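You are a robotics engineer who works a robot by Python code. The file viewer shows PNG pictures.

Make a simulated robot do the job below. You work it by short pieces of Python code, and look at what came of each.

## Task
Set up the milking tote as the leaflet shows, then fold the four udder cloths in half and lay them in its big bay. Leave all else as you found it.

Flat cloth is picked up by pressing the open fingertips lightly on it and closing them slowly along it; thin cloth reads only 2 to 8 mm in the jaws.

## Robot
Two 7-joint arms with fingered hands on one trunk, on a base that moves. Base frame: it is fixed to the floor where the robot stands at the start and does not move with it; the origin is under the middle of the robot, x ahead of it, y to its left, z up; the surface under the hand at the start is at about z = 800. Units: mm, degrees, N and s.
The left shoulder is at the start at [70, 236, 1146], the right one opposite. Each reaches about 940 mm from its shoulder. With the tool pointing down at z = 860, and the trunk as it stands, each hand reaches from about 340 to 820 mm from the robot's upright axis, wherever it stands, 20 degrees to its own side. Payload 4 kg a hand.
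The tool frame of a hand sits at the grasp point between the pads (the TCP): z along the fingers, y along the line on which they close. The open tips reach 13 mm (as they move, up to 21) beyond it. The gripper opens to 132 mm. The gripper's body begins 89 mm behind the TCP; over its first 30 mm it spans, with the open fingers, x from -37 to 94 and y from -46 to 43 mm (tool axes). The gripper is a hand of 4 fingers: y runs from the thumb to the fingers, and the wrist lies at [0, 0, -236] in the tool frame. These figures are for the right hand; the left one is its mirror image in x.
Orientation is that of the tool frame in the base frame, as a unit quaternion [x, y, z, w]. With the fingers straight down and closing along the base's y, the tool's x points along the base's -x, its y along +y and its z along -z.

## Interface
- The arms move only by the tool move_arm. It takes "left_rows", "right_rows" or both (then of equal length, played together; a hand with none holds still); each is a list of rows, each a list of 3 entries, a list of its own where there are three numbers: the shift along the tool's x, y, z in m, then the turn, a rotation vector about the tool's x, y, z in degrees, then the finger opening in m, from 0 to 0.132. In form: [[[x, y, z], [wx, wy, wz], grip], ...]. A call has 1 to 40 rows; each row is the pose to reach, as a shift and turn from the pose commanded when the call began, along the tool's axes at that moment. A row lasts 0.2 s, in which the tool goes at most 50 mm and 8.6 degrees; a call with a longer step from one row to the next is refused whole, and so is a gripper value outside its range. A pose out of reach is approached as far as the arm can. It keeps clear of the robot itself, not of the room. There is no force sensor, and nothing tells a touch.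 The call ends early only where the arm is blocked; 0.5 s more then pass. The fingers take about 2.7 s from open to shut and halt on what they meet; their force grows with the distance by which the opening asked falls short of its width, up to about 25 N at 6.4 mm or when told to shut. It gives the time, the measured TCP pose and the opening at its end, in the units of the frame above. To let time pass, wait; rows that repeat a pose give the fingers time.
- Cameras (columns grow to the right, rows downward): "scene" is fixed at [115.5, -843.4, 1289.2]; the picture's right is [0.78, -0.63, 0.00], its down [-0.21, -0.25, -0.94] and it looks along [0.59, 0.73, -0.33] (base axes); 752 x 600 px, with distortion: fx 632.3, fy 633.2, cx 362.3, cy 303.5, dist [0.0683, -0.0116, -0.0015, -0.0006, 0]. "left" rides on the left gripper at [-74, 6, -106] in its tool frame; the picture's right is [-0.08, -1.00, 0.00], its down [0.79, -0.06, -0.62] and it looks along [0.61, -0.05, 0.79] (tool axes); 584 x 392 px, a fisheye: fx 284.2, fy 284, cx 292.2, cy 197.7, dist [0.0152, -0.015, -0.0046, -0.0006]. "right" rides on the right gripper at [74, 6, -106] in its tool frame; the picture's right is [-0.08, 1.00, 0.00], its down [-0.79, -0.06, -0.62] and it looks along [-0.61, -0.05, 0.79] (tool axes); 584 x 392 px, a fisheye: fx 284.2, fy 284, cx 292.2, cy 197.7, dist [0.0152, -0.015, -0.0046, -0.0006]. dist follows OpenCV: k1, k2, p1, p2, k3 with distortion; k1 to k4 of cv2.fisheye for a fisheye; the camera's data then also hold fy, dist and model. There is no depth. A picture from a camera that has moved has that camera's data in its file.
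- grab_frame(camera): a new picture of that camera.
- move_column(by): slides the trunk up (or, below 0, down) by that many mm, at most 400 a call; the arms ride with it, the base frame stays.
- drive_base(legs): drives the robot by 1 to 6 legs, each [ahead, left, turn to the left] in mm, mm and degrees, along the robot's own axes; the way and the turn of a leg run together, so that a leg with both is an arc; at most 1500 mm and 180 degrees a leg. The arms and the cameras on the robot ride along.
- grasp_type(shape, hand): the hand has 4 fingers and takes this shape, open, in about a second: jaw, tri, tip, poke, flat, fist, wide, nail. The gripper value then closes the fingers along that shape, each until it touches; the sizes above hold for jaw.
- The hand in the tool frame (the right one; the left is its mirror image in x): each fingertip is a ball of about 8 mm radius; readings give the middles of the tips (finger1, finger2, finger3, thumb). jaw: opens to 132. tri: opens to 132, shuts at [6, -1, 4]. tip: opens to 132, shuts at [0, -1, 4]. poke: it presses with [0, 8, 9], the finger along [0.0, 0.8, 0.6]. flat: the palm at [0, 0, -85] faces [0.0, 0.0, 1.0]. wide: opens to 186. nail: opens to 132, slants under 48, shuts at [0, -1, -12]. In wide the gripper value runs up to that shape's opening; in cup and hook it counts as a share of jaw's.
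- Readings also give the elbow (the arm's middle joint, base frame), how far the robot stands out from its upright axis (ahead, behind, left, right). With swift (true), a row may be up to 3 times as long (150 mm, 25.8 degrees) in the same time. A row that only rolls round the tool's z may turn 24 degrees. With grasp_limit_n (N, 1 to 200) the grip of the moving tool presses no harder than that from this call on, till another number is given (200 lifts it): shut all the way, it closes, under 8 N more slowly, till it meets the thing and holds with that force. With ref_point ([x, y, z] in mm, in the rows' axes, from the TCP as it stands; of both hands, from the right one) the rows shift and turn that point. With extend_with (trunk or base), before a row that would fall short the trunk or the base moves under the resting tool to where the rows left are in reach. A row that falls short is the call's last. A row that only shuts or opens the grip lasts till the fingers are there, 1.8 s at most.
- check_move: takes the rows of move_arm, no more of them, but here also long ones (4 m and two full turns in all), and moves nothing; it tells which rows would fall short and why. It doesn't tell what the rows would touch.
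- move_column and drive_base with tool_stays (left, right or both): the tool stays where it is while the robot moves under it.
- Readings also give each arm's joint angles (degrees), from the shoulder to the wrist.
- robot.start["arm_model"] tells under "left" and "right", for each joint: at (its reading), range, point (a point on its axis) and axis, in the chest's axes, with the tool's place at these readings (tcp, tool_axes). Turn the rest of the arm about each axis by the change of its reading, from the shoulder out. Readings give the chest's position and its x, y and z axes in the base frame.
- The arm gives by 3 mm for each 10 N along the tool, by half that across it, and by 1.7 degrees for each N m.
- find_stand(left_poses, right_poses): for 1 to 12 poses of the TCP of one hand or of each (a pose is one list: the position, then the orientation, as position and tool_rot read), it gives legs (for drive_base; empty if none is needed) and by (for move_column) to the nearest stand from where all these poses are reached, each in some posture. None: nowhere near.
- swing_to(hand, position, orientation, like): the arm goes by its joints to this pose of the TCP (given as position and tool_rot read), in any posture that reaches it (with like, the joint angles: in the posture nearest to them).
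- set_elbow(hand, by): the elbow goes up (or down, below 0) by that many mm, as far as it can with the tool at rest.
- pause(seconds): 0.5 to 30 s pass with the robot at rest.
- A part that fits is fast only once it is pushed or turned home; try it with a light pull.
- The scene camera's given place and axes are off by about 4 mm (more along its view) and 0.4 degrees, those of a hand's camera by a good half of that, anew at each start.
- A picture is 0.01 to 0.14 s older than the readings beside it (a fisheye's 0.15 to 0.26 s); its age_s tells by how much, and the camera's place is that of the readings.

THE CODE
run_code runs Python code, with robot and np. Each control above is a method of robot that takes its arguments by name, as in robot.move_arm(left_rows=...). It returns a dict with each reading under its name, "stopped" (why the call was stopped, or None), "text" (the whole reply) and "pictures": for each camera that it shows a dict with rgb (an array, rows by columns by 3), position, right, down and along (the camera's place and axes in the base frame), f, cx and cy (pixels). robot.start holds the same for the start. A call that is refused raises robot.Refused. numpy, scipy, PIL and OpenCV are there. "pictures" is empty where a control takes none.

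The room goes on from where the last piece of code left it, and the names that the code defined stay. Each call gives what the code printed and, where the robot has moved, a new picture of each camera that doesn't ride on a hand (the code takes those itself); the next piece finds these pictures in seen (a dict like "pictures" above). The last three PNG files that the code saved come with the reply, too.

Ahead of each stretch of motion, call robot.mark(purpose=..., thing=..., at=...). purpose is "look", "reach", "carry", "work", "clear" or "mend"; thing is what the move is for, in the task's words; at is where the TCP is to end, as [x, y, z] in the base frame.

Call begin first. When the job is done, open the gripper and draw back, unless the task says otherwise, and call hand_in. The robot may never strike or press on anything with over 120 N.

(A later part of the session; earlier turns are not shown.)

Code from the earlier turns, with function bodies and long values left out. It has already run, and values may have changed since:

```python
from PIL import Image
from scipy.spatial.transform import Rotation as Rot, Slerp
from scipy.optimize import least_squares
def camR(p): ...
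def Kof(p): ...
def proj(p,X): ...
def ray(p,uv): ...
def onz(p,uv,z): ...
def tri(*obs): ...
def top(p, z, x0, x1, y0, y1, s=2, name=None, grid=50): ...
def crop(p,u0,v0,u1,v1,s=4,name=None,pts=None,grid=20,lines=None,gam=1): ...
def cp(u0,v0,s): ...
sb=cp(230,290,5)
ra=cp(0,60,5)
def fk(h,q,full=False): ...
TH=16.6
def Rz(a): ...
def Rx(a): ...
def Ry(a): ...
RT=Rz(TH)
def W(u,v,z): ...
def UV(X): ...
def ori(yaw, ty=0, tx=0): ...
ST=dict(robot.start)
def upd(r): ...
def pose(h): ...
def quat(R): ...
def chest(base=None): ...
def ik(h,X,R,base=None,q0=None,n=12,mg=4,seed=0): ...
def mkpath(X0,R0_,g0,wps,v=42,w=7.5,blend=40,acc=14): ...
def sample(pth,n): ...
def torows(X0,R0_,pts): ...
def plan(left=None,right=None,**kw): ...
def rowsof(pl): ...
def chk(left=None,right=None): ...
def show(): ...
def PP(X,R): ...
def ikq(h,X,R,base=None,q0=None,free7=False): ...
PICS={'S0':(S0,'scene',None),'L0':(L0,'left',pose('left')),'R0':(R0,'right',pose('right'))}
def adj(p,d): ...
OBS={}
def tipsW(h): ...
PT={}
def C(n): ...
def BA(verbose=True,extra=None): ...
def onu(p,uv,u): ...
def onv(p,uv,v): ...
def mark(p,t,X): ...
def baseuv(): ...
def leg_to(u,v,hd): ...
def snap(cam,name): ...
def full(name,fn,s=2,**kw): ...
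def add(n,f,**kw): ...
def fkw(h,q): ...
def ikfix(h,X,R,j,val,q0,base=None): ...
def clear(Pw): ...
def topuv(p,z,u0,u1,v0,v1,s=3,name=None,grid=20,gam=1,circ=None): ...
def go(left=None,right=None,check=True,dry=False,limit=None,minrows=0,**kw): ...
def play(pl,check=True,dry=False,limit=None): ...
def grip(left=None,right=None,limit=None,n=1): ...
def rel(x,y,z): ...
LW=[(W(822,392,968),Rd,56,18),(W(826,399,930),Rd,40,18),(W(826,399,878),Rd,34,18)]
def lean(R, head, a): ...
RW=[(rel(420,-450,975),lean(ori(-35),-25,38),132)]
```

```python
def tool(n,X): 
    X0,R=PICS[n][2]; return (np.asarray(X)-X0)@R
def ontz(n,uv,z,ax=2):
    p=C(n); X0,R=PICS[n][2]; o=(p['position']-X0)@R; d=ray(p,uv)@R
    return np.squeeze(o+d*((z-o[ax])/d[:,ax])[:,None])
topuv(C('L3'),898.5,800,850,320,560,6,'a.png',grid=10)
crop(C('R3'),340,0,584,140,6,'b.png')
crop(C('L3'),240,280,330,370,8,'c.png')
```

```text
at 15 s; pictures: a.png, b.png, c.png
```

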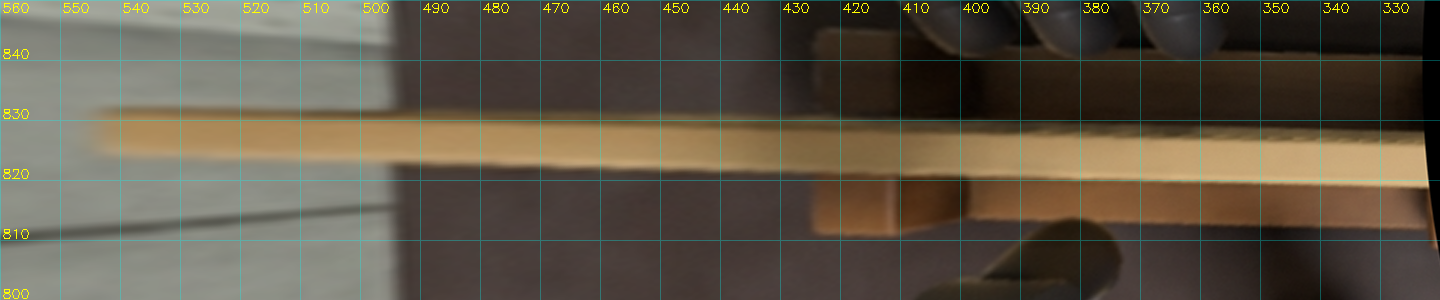

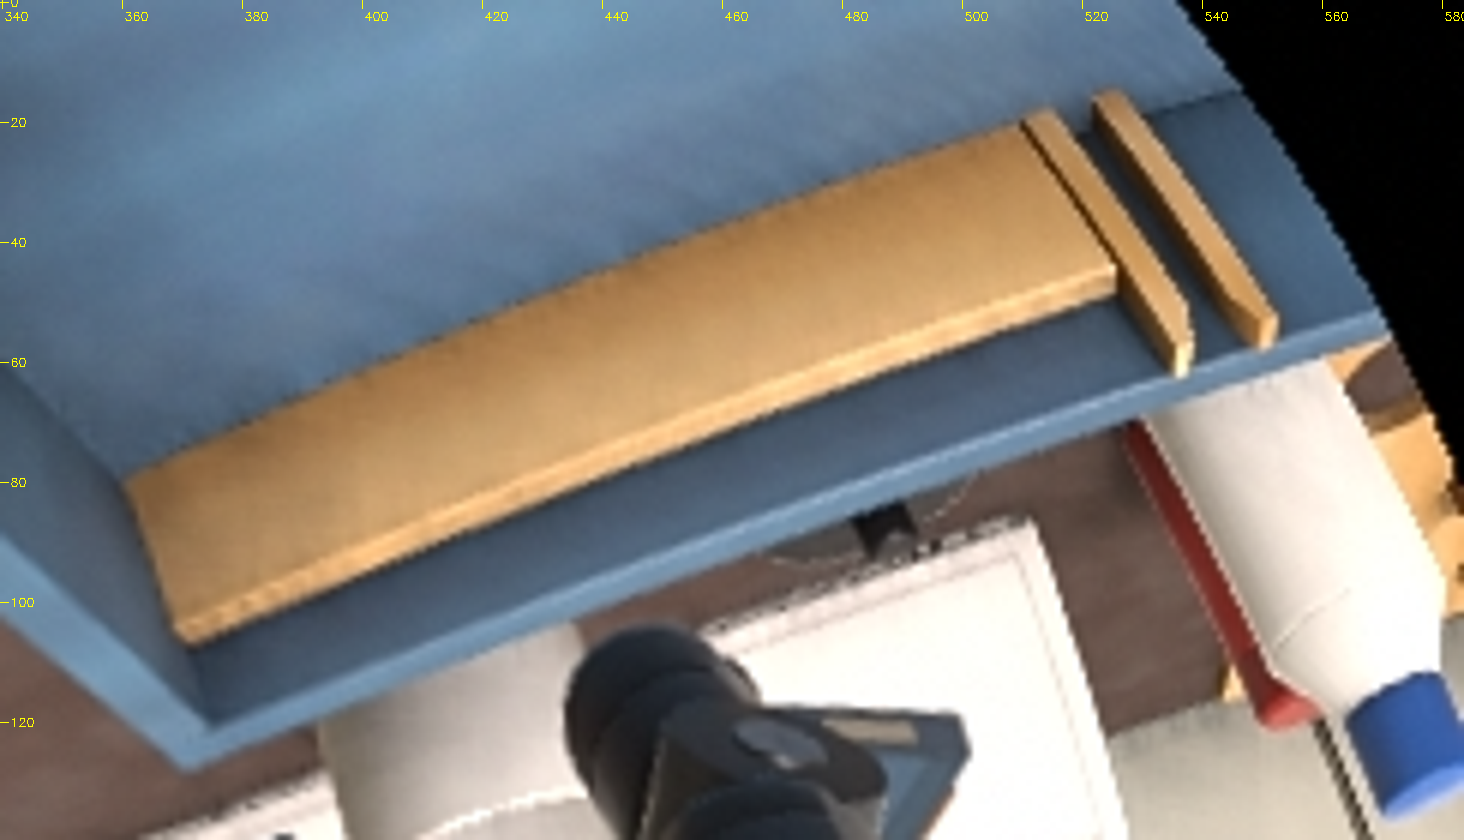

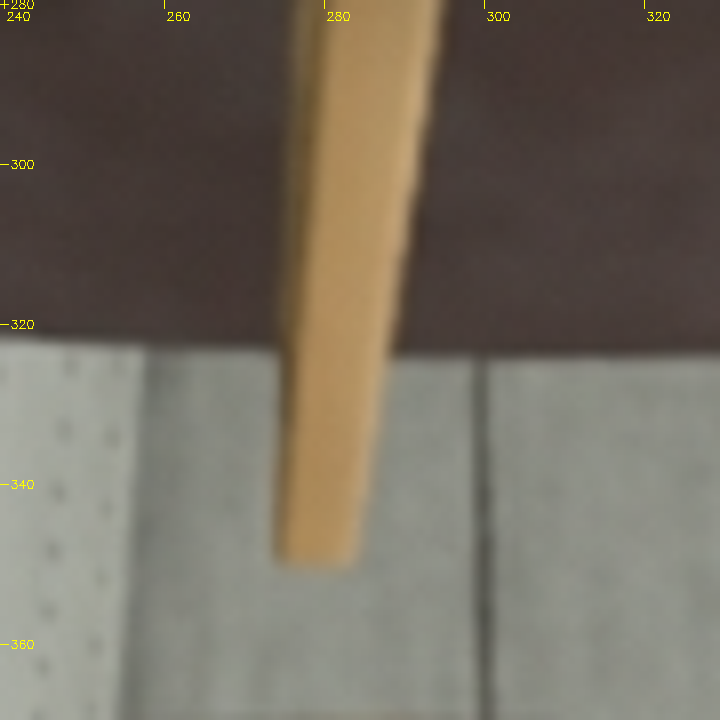

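```python
f=cp(340,0,6)
add('R3',f,tote_FR_top=(186,772),rib1_top=(1265,349),rib2_top=(1181,376),leaf_BL=(1033,517),ledge_L=(1116,263),rib1_b=(1120,90),rib2_b=(1022,120))
add('S0',sb,ledge_L=(591,645),rib1_b=(509,735),rib2_b=(581,761))
add('R0',ra,rib1_b=(812,262))
add('L3',cp(240,280,8),div_TL=(316,567))
add('L3',cp(0,0,2),brown_cap=(1122,334),white_c_far_right=(961,44))
BA(False)
for k in['div TL','brown cap','tote FR top','rib1 top','rib2 top','ledge L','rib1 b','rib2 b','nrib1','nrib2']: print(k,UV(PT[k]).round(1),[(n,round(float(np.linalg.norm(proj(C(n),PT[k])-uv)),1)) for n,uv in OBS[k]])
X,R=pose('left')
play({'left':[(X+W(-1.5,0,0),R,20),(X+W(-1.5,0,0),R,10),(X+W(-1.5,0,0),R,0),(X+W(-1.5,0,0),R,0),(X+W(-1.5,0,0),R,0)]},check=False)
print(ST['left_grip_width'],ST['left_fingertips']); show()
snap('left','L4'); full('L4','a.png',s=2)
```

```text
{'scene': array([-3.22,  2.41, -3.45,  0.17, -0.02, -0.32]), 'left': array([ 1.08,  0.37,  3.29,  0.19, -0.14, -0.01]), 'right': array([-0.74,  2.18, -1.44, -0.36, -0.12,  0.23])} cost 38.6
div TL [828.4 544.  898.4] [('L1', 0.2), ('S0', 0.4), ('L2', 0.6), ('L3', 0.2)]
brown cap [738.4 352.9 925.4] [('L1', 0.7), ('S1', 0.4), ('L2', 0.5), ('L3', 0.4)]
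tote FR top [ 520.  -595.8  870.4] [('S0', 0.2), ('R0', 0.0), ('R1', 0.3), ('R3', 0.4)]
rib1 top [ 505.8 -355.8  870.9] [('S0', 0.2), ('R0', 0.2), ('R3', 0.2)]
rib2 top [ 506.  -377.5  870.9] [('S0', 0.4), ('R0', 0.4), ('R3', 0.1)]
ledge L [ 508.6 -375.3  843.1] [('R3', 0.1), ('S0', 0.1)]
rib1 b [ 497.2 -354.2  813.1] [('R3', 0.4), ('S0', 0.3), ('R0', 0.1)]
rib2 b [ 498.4 -379.1  812.5] [('R3', 0.0), ('S0', 0.0)]
nrib1 [ 216.  -358.5  869.6] [('L1', 0.6), ('S0', 0.2)]
nrib2 [ 216.6 -380.5  869.5] [('L1', 0.1), ('S0', 0.0)]
rows 5 stopped None
9.8 [[-23.2, 10.6, 3.6], [0.3, 10.2, 4.0], [23.4, 10.0, 4.0], [0.2, -10.4, 0.6]]
left uvz [826.5 399.3 877.9] yaw -91.5 z [ 0.  0. -1.] grip 9.8 q [91.7, 56.7, -125.2, 45.4, -65.0, 23.4, 104.4] elbow [ 549.  366. 1284.]
right uvz [ 316.8 -582.4  975.5] yaw -33.1 z [ 0.55 -0.26 -0.79] grip 132.0 q [117.3, 114.8, -124.4, 135.3, -53.3, -27.9, 22.7] elbow [-144. -514. 1222.]
base uv [98.07 -7.43] hd -22.0 chest z 1294.5 t 16.9 stopped None
at 17 s; pictures: scene, a.png
```

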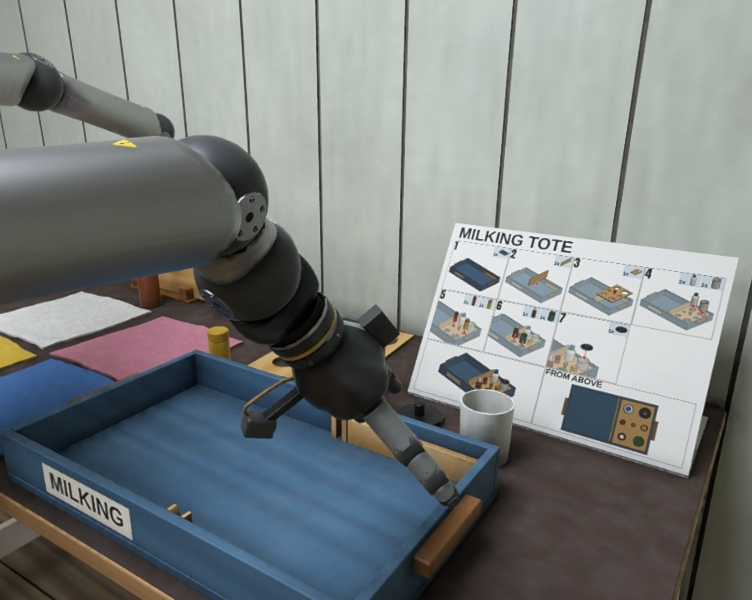

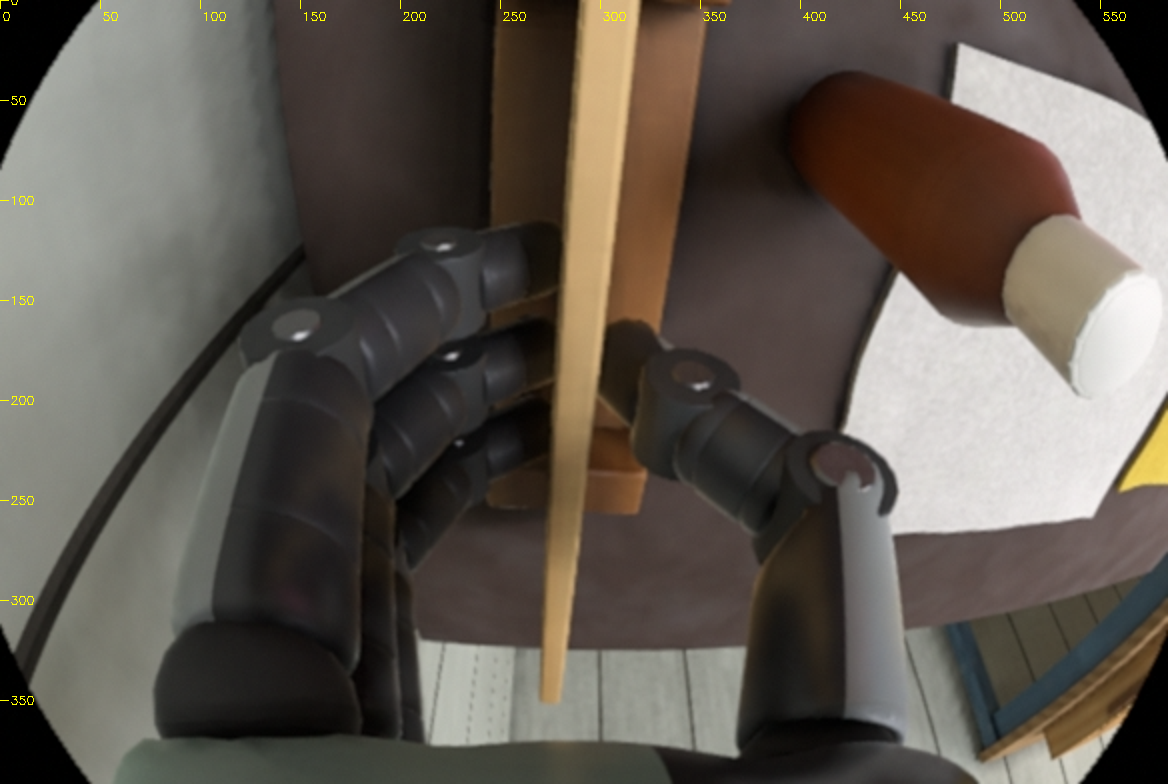

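```python
T_=[('slotup',362,-367,975),('slot',362,-367,882),('knob',761,-163,835),('knobup',740,-150,940),('cup',819,169,880),('cupup',740,170,930),('brown',738,353,895),('brownup',680,300,940),('green',781,46,870),('FR',465,-530,885),('FRup',465,-530,1000),('NL',265,-425,905),('NLup',265,-425,1010),('NR',265,-530,875),('NRup',265,-530,990),('yel',561,-61,875),('yelup',550,-80,975),('lid',628,-424,825)]
for base in [(30,-130,-43,1296),(30,-90,-48,1296),(10,-100,-48,1296),(20,-60,-50,1296),(40,-150,-47,1296)]:
    s=''
    for nm_,u,v,z in T_:
        e,q,m=ikq('left',W(u,v,z),ori(180),base,free7=True,q0=[90,40,-100,70,-65,0,60]); s+=' %s:%d/%d(%d)'%(nm_,e,m,q[1])
    print(base,s)
```

```text
(30, -130, -43, 1296)  slotup:0/22(15) slot:0/24(14) knob:0/22(52) knobup:0/14(58) cup:0/16(76) cupup:0/12(97) brown:0/20(94) brownup:0/21(111) green:0/17(76) FR:0/21(0) FRup:0/20(0) NL:0/20(-2) NLup:0/22(0) NR:0/9(-13) NRup:0/10(-12) yel:0/13(84) yelup:0/0(82) lid:0/20(17)
(30, -90, -48, 1296)  slotup:0/25(16) slot:0/24(15) knob:0/22(55) knobup:0/13(61) cup:0/15(83) cupup:0/16(103) brown:0/23(102) brownup:0/29(117) green:0/16(81) FR:0/20(0) FRup:0/20(1) NL:0/21(-1) NLup:0/23(0) NR:0/10(-12) NRup:0/11(-11) yel:0/13(85) yelup:0/0(83) lid:0/22(18)
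(10, -100, -48, 1296)  slotup:0/24(20) slot:0/24(19) knob:0/22(54) knobup:0/13(61) cup:0/16(78) cupup:0/15(100) brown:0/26(98) brownup:0/23(114) green:0/17(79) FR:0/20(2) FRup:0/20(3) NL:0/24(1) NLup:0/26(3) NR:0/13(-9) NRup:0/14(-8) yel:0/13(86) yelup:0/0(85) lid:0/22(19)
(20, -60, -50, 1296)  slotup:0/24(17) slot:0/24(16) knob:0/22(53) knobup:0/14(59) cup:0/15(83) cupup:0/16(102) brown:0/31(104) brownup:0/28(118) green:0/16(80) FR:0/18(-2) FRup:0/18(-1) NL:0/22(0) NLup:0/23(0) NR:0/9(-13) NRup:0/10(-12) yel:0/14(83) yelup:0/1(81) lid:0/22(14)
(40, -150, -47, 1296)  slotup:0/15(21) slot:0/22(20) knob:0/22(63) knobup:0/11(70) cup:0/15(86) cupup:0/23(107) brown:0/30(100) brownup:0/26(117) green:0/15(87) FR:0/23(8) FRup:0/22(9) NL:0/23(0) NLup:0/22(3) NR:0/15(-7) NRup:0/16(-6) yel:0/16(95) yelup:0/6(109) lid:0/23(28)
at 17 s; pictures: none, as the robot has not moved
```

```python
def leg_to(u,v,hd):
    b=baseuv(); th=hd-b[2]; d=Rz(-b[2]-th/2)@np.array([u-b[0],v-b[1],0]); k=1/np.sinc(th/360)
    return [float(round(d[0]*k,1)),float(round(d[1]*k,1)),float(round(th,1))]
def ride_from(X,R,stand):
    # the pose now that the drive to 'stand' turns into (X,R)
    b=baseuv(); Q=Rz(b[2]-stand[2]); Xu=UV(X); d=Q@np.array([Xu[0]-stand[0],Xu[1]-stand[1],0])
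    return W(b[0]+d[0],b[1]+d[1],Xu[2]),Q@R
QS=(25,-125,-47)
X,R=pose('left')
Xp,Rp=ride_from(W(352,-352,1015),ori(180.6),QS); print(UV(Xp))
LW=[(X+[0,0,65],R,0,25),(W(822,380,992),R,0),(W(780,150,995),ori(-100),0),(Xp,Rp,0)]
mark('carry','divider',W(362,-367,882))
go(left=LW,v=38,w=6.5); show(); print(ST['left_fingertips'])
snap('left','L5'); full('L5','a.png',s=2)
```

```text
[ 490.36  -74.96 1015.  ]
rows 22 stopped None
left uvz [ 490.9  -77.7 1016.5] yaw -154.3 z [-0. -0. -1.] grip 9.7 q [115.3, 24.5, -111.1, 127.1, -68.0, 12.2, 148.5] elbow [ 573.  185. 1426.]
right uvz [ 317.9 -583.3  975. ] yaw -32.9 z [ 0.56 -0.26 -0.79] grip 132.0 q [118.6, 115.0, -125.2, 135.3, -54.0, -28.1, 22.8] elbow [-145. -514. 1220.]
base uv [98.07 -7.43] hd -22.0 chest z 1294.7 t 21.8 stopped None
[[-23.2, 10.6, 3.6], [0.3, 10.2, 4.0], [23.4, 10.0, 4.0], [0.2, -9.4, 0.9]]
at 22 s; pictures: scene, a.png
```

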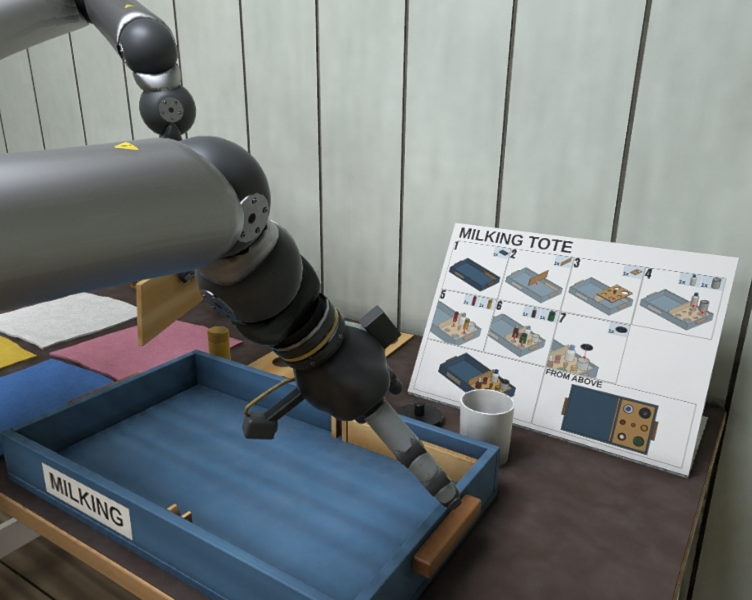

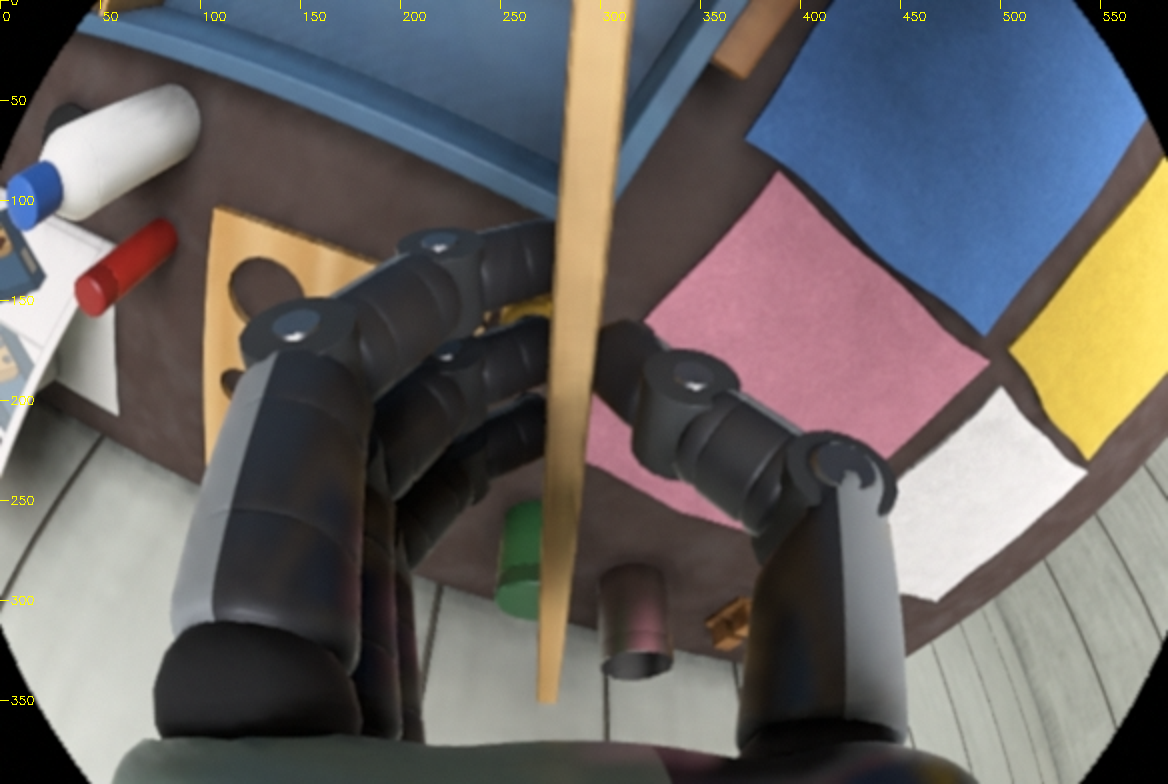

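```python
f=cp(0,0,2)
print('table right edge',UV(onz(C('R3'),[f(68,153),f(300,222),f(620,326),f(108,0)],802)))
print('wall foot',UV(onz(C('R3'),[f(40,95),f(75,101)],0)))
print(UV(onz(C('S0'),[(725,410),(690,560)],802)))
print(UV(onz(C('L1'),[f(1058,570),f(1075,520),f(1110,450)],0)))
crop(C('R3'),0,0,200,150,5,'a.png'); crop(C('S0'),600,300,752,600,3,'b.png',gam=.7)
```

```text
table right edge [[ 187.52 -801.71  802.  ]
 [ 349.38 -803.86  802.  ]
 [ 704.92 -793.14  802.  ]
 [ 181.16 -691.72  802.  ]]
wall foot [[  -38.12 -1687.56     0.  ]
 [   70.16 -1677.58     0.  ]]
[[ 937.17 -799.16  802.  ]
 [ 535.92 -810.41  802.  ]]
[[-2207.99 -1721.22     0.  ]
 [-1675.87 -1631.1      0.  ]
 [-1173.72 -1671.56     0.  ]]
at 22 s; pictures: a.png, b.png
```

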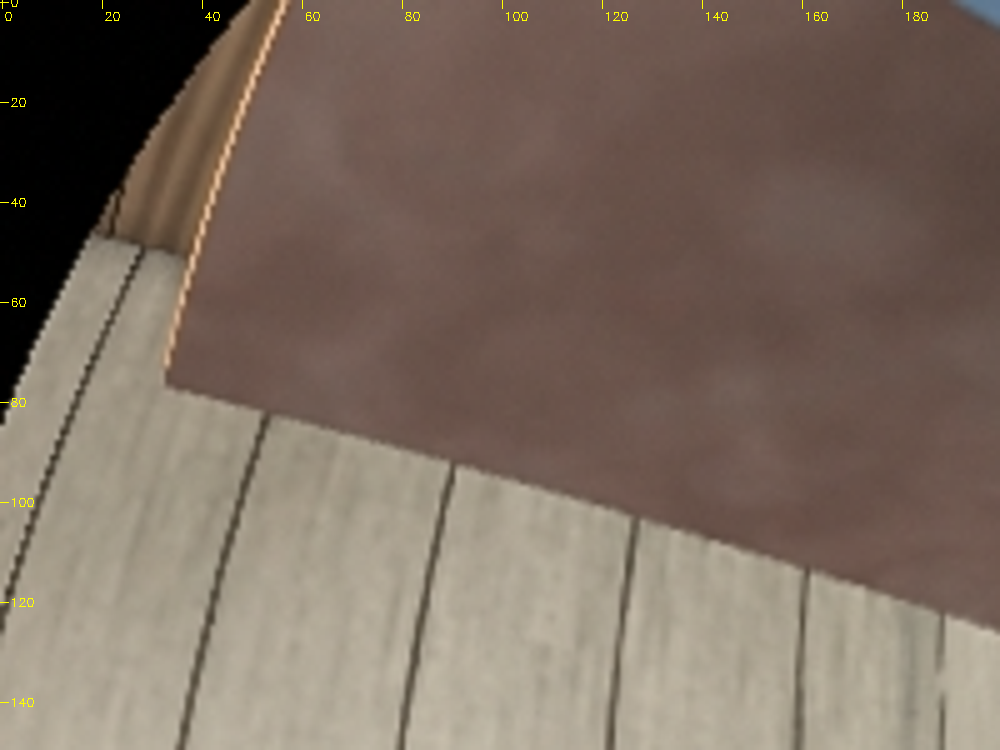

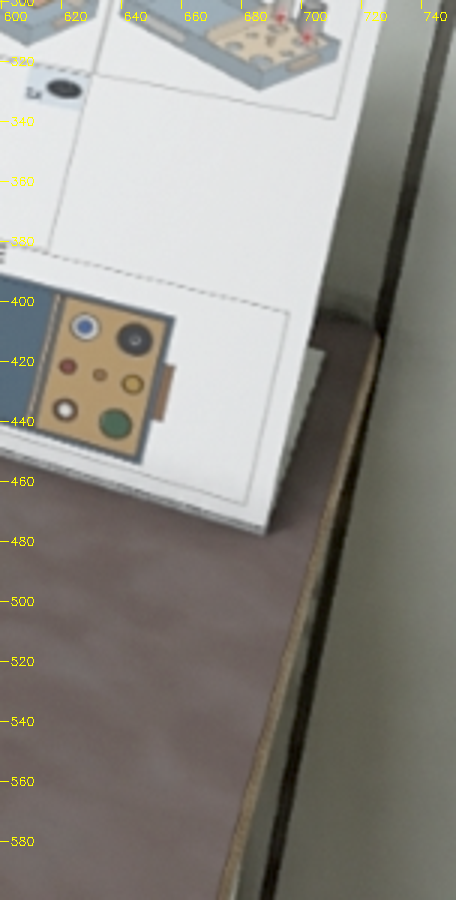

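```python
mark('carry','divider',W(362,-367,882))
print(leg_to(*QS))
upd(robot.drive_base(legs=[leg_to(*QS)])); show()
snap('left','L6'); full('L6','a.png',s=3); snap('right','R6'); full('R6','b.png',s=2); snap('scene','S6'); crop(C('S6'),120,180,440,540,4,'c.png')
```

```text
[6.4, -139.4, -25.0]
left uvz [ 347.6 -357.5 1015.6] yaw -179.4 z [-0.  0. -1.] grip 9.7 q [115.3, 24.4, -111.1, 126.9, -68.0, 12.2, 148.5] elbow [ 532. -155. 1424.]
right uvz [ -22.4 -742.6  973.9] yaw -58.1 z [ 0.39 -0.47 -0.79] grip 132.0 q [118.6, 115.0, -125.1, 135.3, -54.0, -28.1, 22.7] elbow [-411. -482. 1219.]
base uv [  18.42 -122.68] hd -47.2 chest z 1294.1 t 24.0 stopped None
at 24 s; pictures: scene, a.png, b.png, c.png
```

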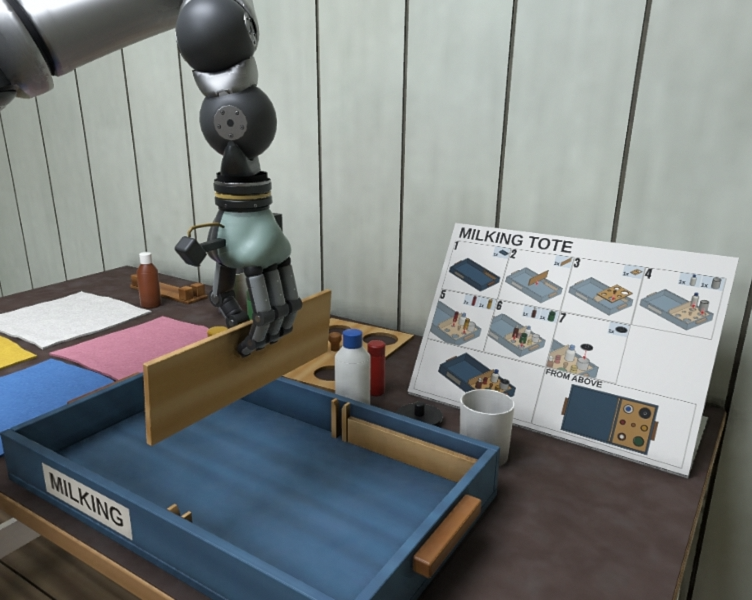

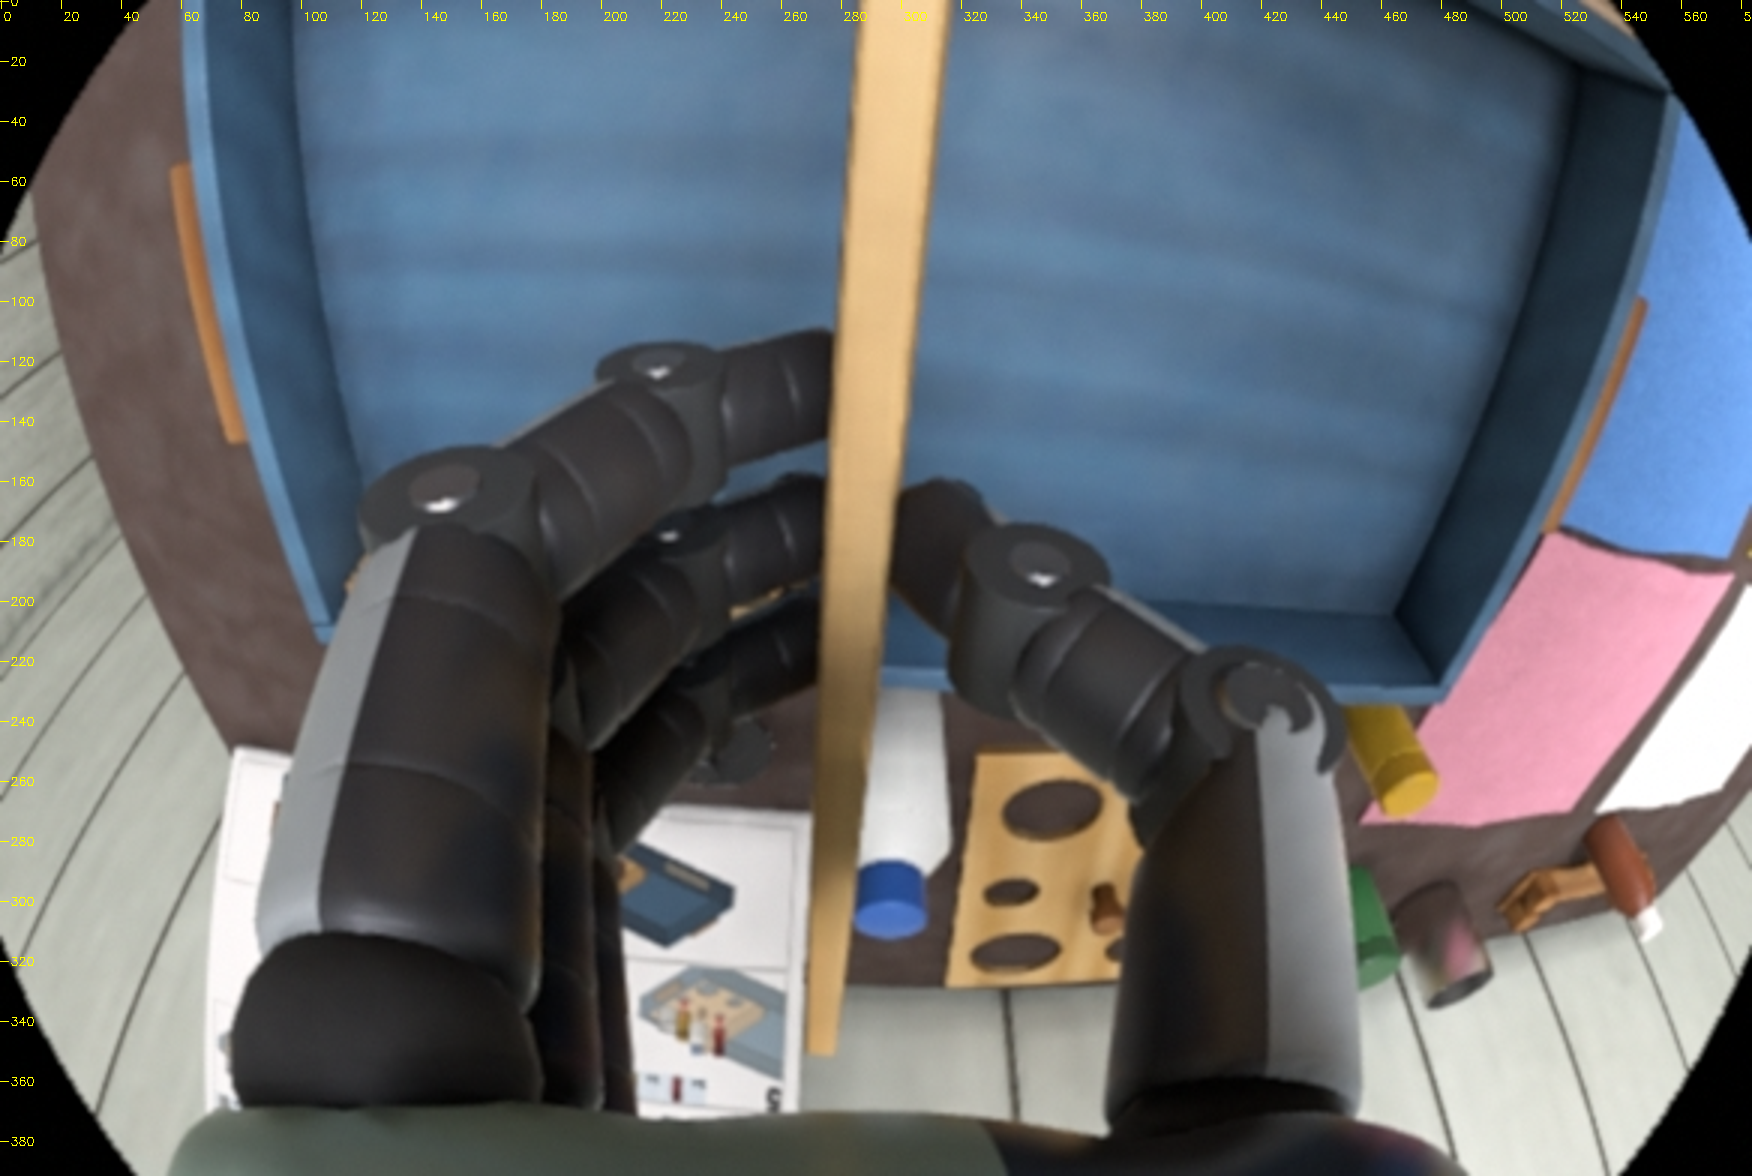

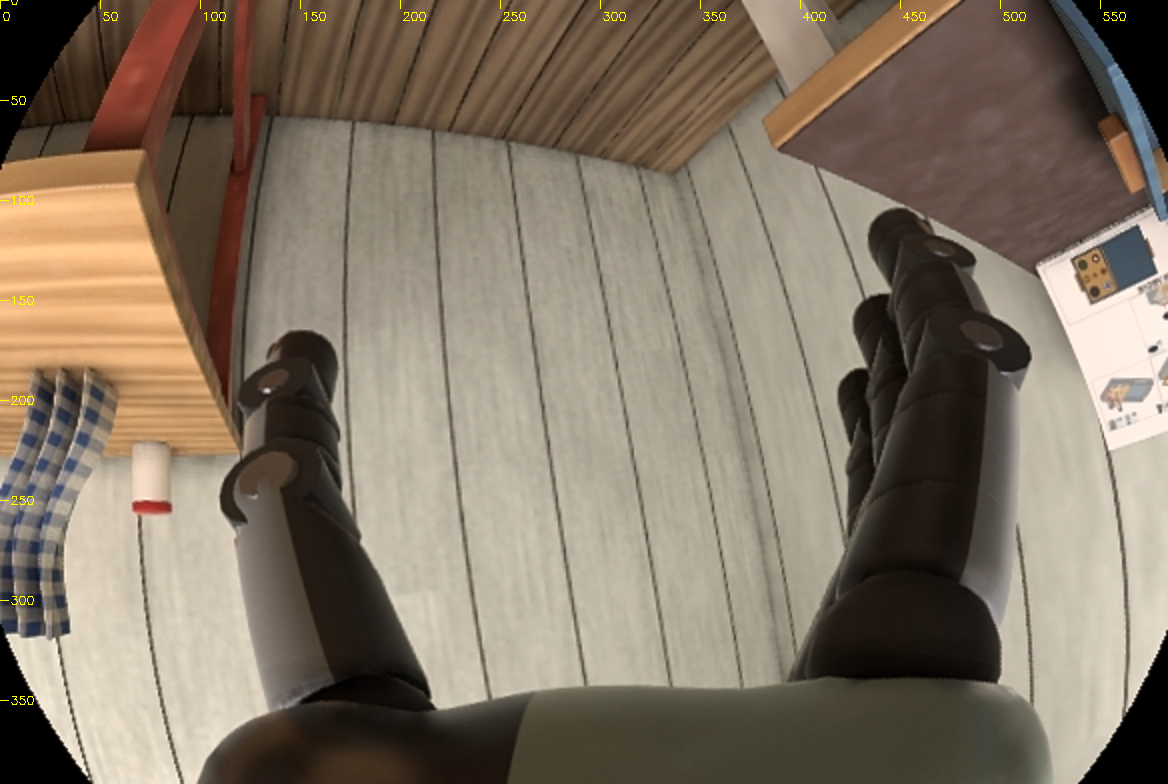

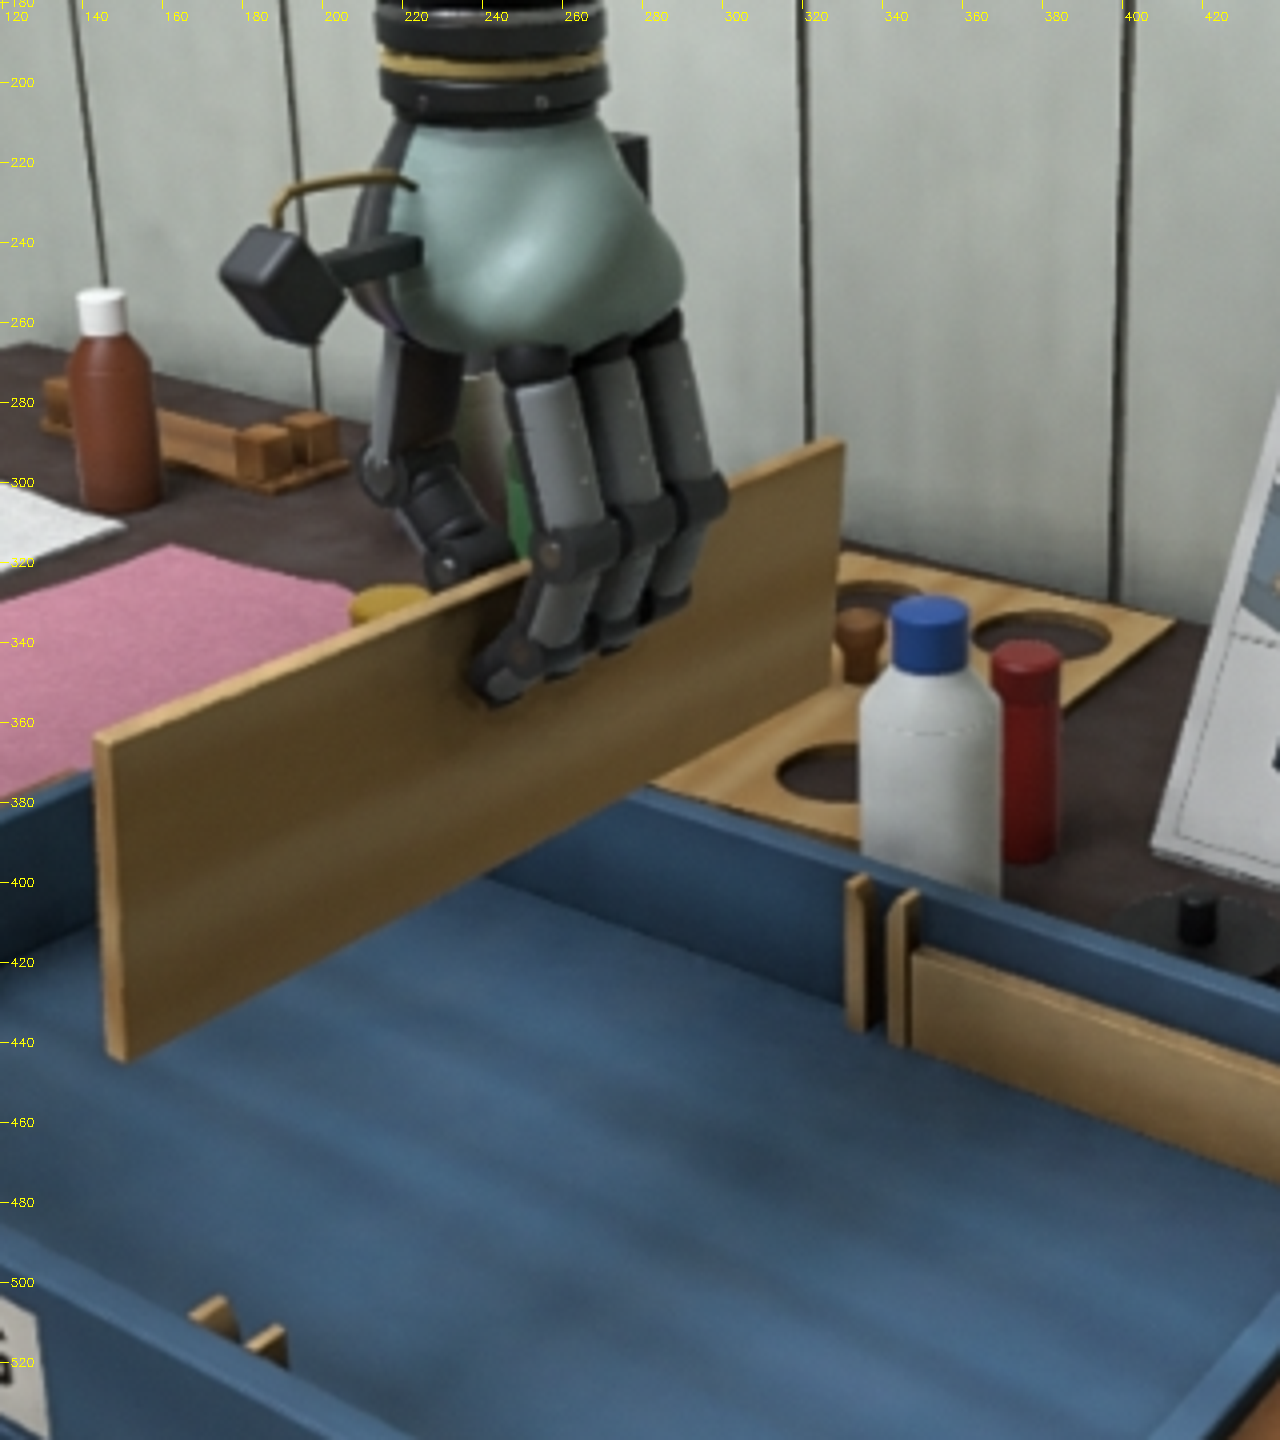

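```python
add('L6',cp(0,0,3),tote_FR_top=(318,643),tote_FL_top=(1443,703),tote_FL_in_floor=(1394,613),blue_cap=(891,919),yel_cap=(1411,793),hole_NR=(1052,809),hole_MR=(1011,891),hole_FR=(1015,951),plate_NR=(975,752),plate_FR=(946,987),knob=(1105,925),pink_far_right=(1360,824),pink_near_left=(1733,574),blue_far_left=(1727,557),steel=(1459,991),brown_cap=(1650,935))
BA(False)
for k in['tote FL top','tote FR top','tote NL top','tote FL in floor','rib1 top','rib2 top','rib1 b','rib2 b','nrib1','nrib2','blue cap','yel cap','knob','steel','brown cap']: print(k,UV(PT[k]).round(1),[(n,round(float(np.linalg.norm(proj(C(n),PT[k])-uv)),1)) for n,uv in OBS[k]])
crop(C('S6'),130,350,200,530,8,'a.png'); crop(C('S6'),300,275,360,450,8,'b.png')
```

```text
{'scene': array([-2.58,  1.68, -4.53,  0.13, -0.03, -0.33]), 'left': array([ 1.23, -0.14,  3.27,  0.08, -0.03, -0.02]), 'right': array([-1.16,  2.56, -1.63, -0.33, -0.16,  0.18])} cost 51.1
tote FL top [513.8 -58.4 870.1] [('S0', 0.4), ('R0', 0.4), ('L0', 0.1), ('L1', 0.6), ('L6', 0.2)]
tote FR top [ 520.  -596.6  871. ] [('S0', 0.1), ('R0', 0.2), ('R1', 0.3), ('R3', 0.7), ('L6', 0.9)]
tote NL top [194.3 -69.7 869.9] [('S0', 0.3), ('L0', 0.5)]
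tote FL in floor [503.5 -68.1 813.3] [('S0', 0.3), ('R0', 0.2), ('L6', 0.6)]
rib1 top [ 505.4 -356.5  871.1] [('S0', 0.2), ('R0', 0.2), ('R3', 0.2)]
rib2 top [ 505.6 -378.3  871.2] [('S0', 0.4), ('R0', 0.4), ('R3', 0.1)]
rib1 b [ 496.7 -355.   813.4] [('R3', 0.4), ('S0', 0.3), ('R0', 0.1)]
rib2 b [ 498.3 -379.7  812.6] [('R3', 0.0), ('S0', 0.1)]
nrib1 [ 215.6 -359.3  869.9] [('L1', 0.8), ('S0', 0.2)]
nrib2 [ 216.3 -381.3  869.9] [('L1', 0.0), ('S0', 0.0)]
blue cap [ 583.5 -329.3  939.9] [('S0', 0.3), ('R0', 0.3), ('R1', 0.1), ('L6', 0.3)]
yel cap [561.3 -61.4 889.5] [('S0', 0.4), ('R0', 0.3), ('L1', 0.3), ('L6', 0.6)]
knob [ 761.  -163.6  838.9] [('S0', 0.7), ('R0', 0.3), ('R1', 0.4), ('L6', 1.1)]
steel [818.8 167.6 897.5] [('R1', 0.1), ('S1', 0.1), ('L6', 0.2)]
brown cap [738.2 352.4 925.4] [('L1', 0.8), ('S1', 0.5), ('L2', 0.5), ('L3', 0.5), ('L6', 0.8)]
at 24 s; pictures: a.png, b.png
```

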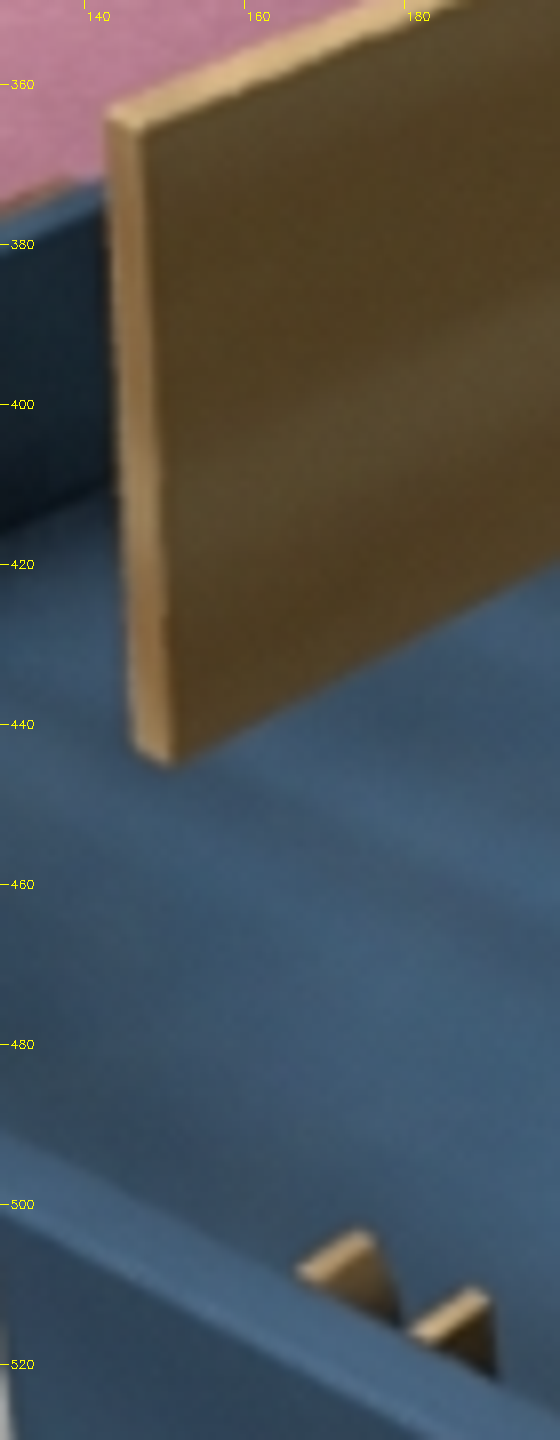

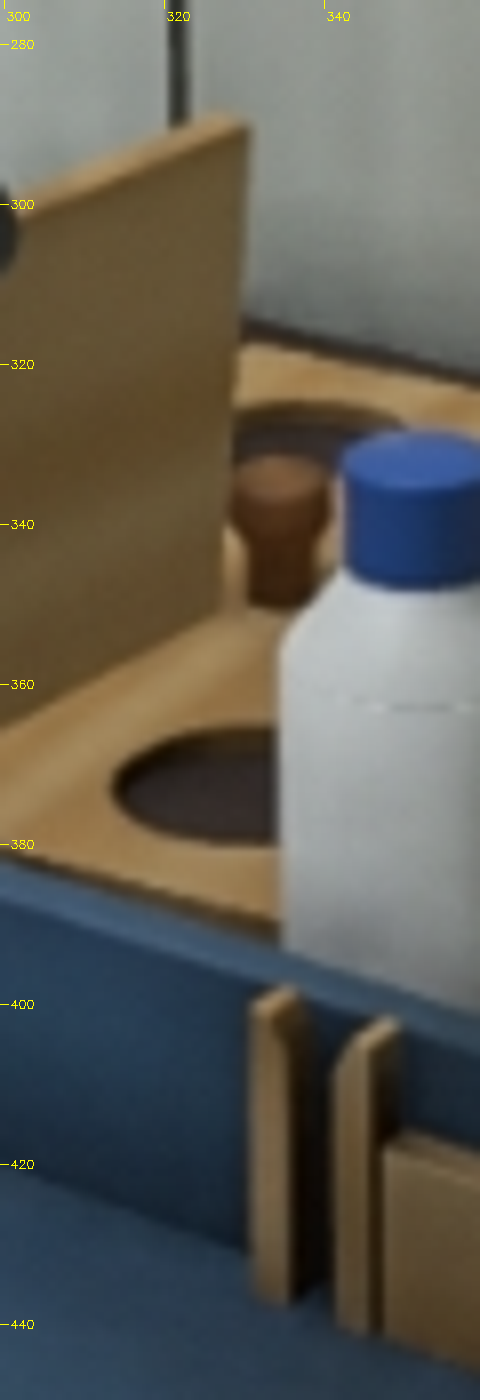

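```python
fa=cp(130,350,8); fb=cp(300,275,8); fl=cp(0,0,3)
# board frame: a along +u, b along +v, c up
ob=[('S6',fa(104,117),(-1,1,1)),('S6',fa(143,131),(-1,-1,1)),('S6',fa(133,751),(-1,1,-1)),('S6',fa(174,768),(-1,-1,-1)),
    ('S6',fb(252,122),(1,-1,1)),('S6',fb(224,113),(1,1,1)),('S6',fb(220,612),(1,-1,-1)),('L6',fl(808,1056),(1,-1,1)),('L6',fl(836,1056),(1,1,1))]
edges=[('L6',fl(860,10),-1),('L6',fl(949,10),1),('L6',fl(838,300),-1),('L6',fl(917,300),1),('L6',fl(817,700),-1),('L6',fl(876,700),1)]
def boardfit(ob,edges,c0):
    def f(x):
        c=x[:3]; R=Rot.from_rotvec(np.radians(x[3:6])).as_matrix(); h=x[6:9]/2; r=[]
        for n,uv,s in ob: r.append((proj(C(n),RT@(c+R@(h*np.array(s))))-uv)/.5)
        for n,uv,s in edges:
            A=RT@(c+R@(h*[0,s,1])); d=ray(C(n),uv)[0]; nn=np.cross(d,RT@R[:,0]); nn/=np.linalg.norm(nn); r.append([(A-C(n)['position'])@nn/.3])
        r.append((x[6:9]-[293,8,90])/[1.5,.3,1.5]); return np.concatenate(r)
    s=least_squares(f,np.r_[c0,0,0,0,293,8,90]); print(s.x,s.fun.round(1)); return s.x
bx=boardfit(ob,edges,[348,-357,990])
X,R=pose('left'); print(UV(X))
# tote rim from the scene and hand pictures
ims=[topuv(C('S6'),870.5,185,235,-420,-320,8,grid=10),topuv(C('S0'),870.5,480,530,-420,-320,8,grid=10),topuv(C('R1'),870.5,480,530,-420,-320,8,grid=10),topuv(C('L1'),870.5,185,235,-420,-320,8,grid=10)]
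Image.fromarray(np.vstack([np.hstack([ims[1],ims[2]]),np.hstack([ims[0],ims[3]])])).save('a.png')
topuv(C('S0'),870.5,170,540,-620,-40,2.6,'b.png',grid=20)
```

```text
[ 347.82 -355.18  992.37    5.25    0.16    0.8   291.36    7.79   89.19] [-0.4 -1.3  0.8  0.4 -0.5 -0.3 -0.2  1.4  1.4 -0.7 -1.1 -1.5  0.9 -1.  -0.6 -2.2  0.6  0.4  0.1  0.8 -0.5 -0.  -0.9  0.3 -1.1 -0.7 -0.5]
[ 347.55 -357.49 1015.6 ]
at 24 s; pictures: a.png, b.png
```

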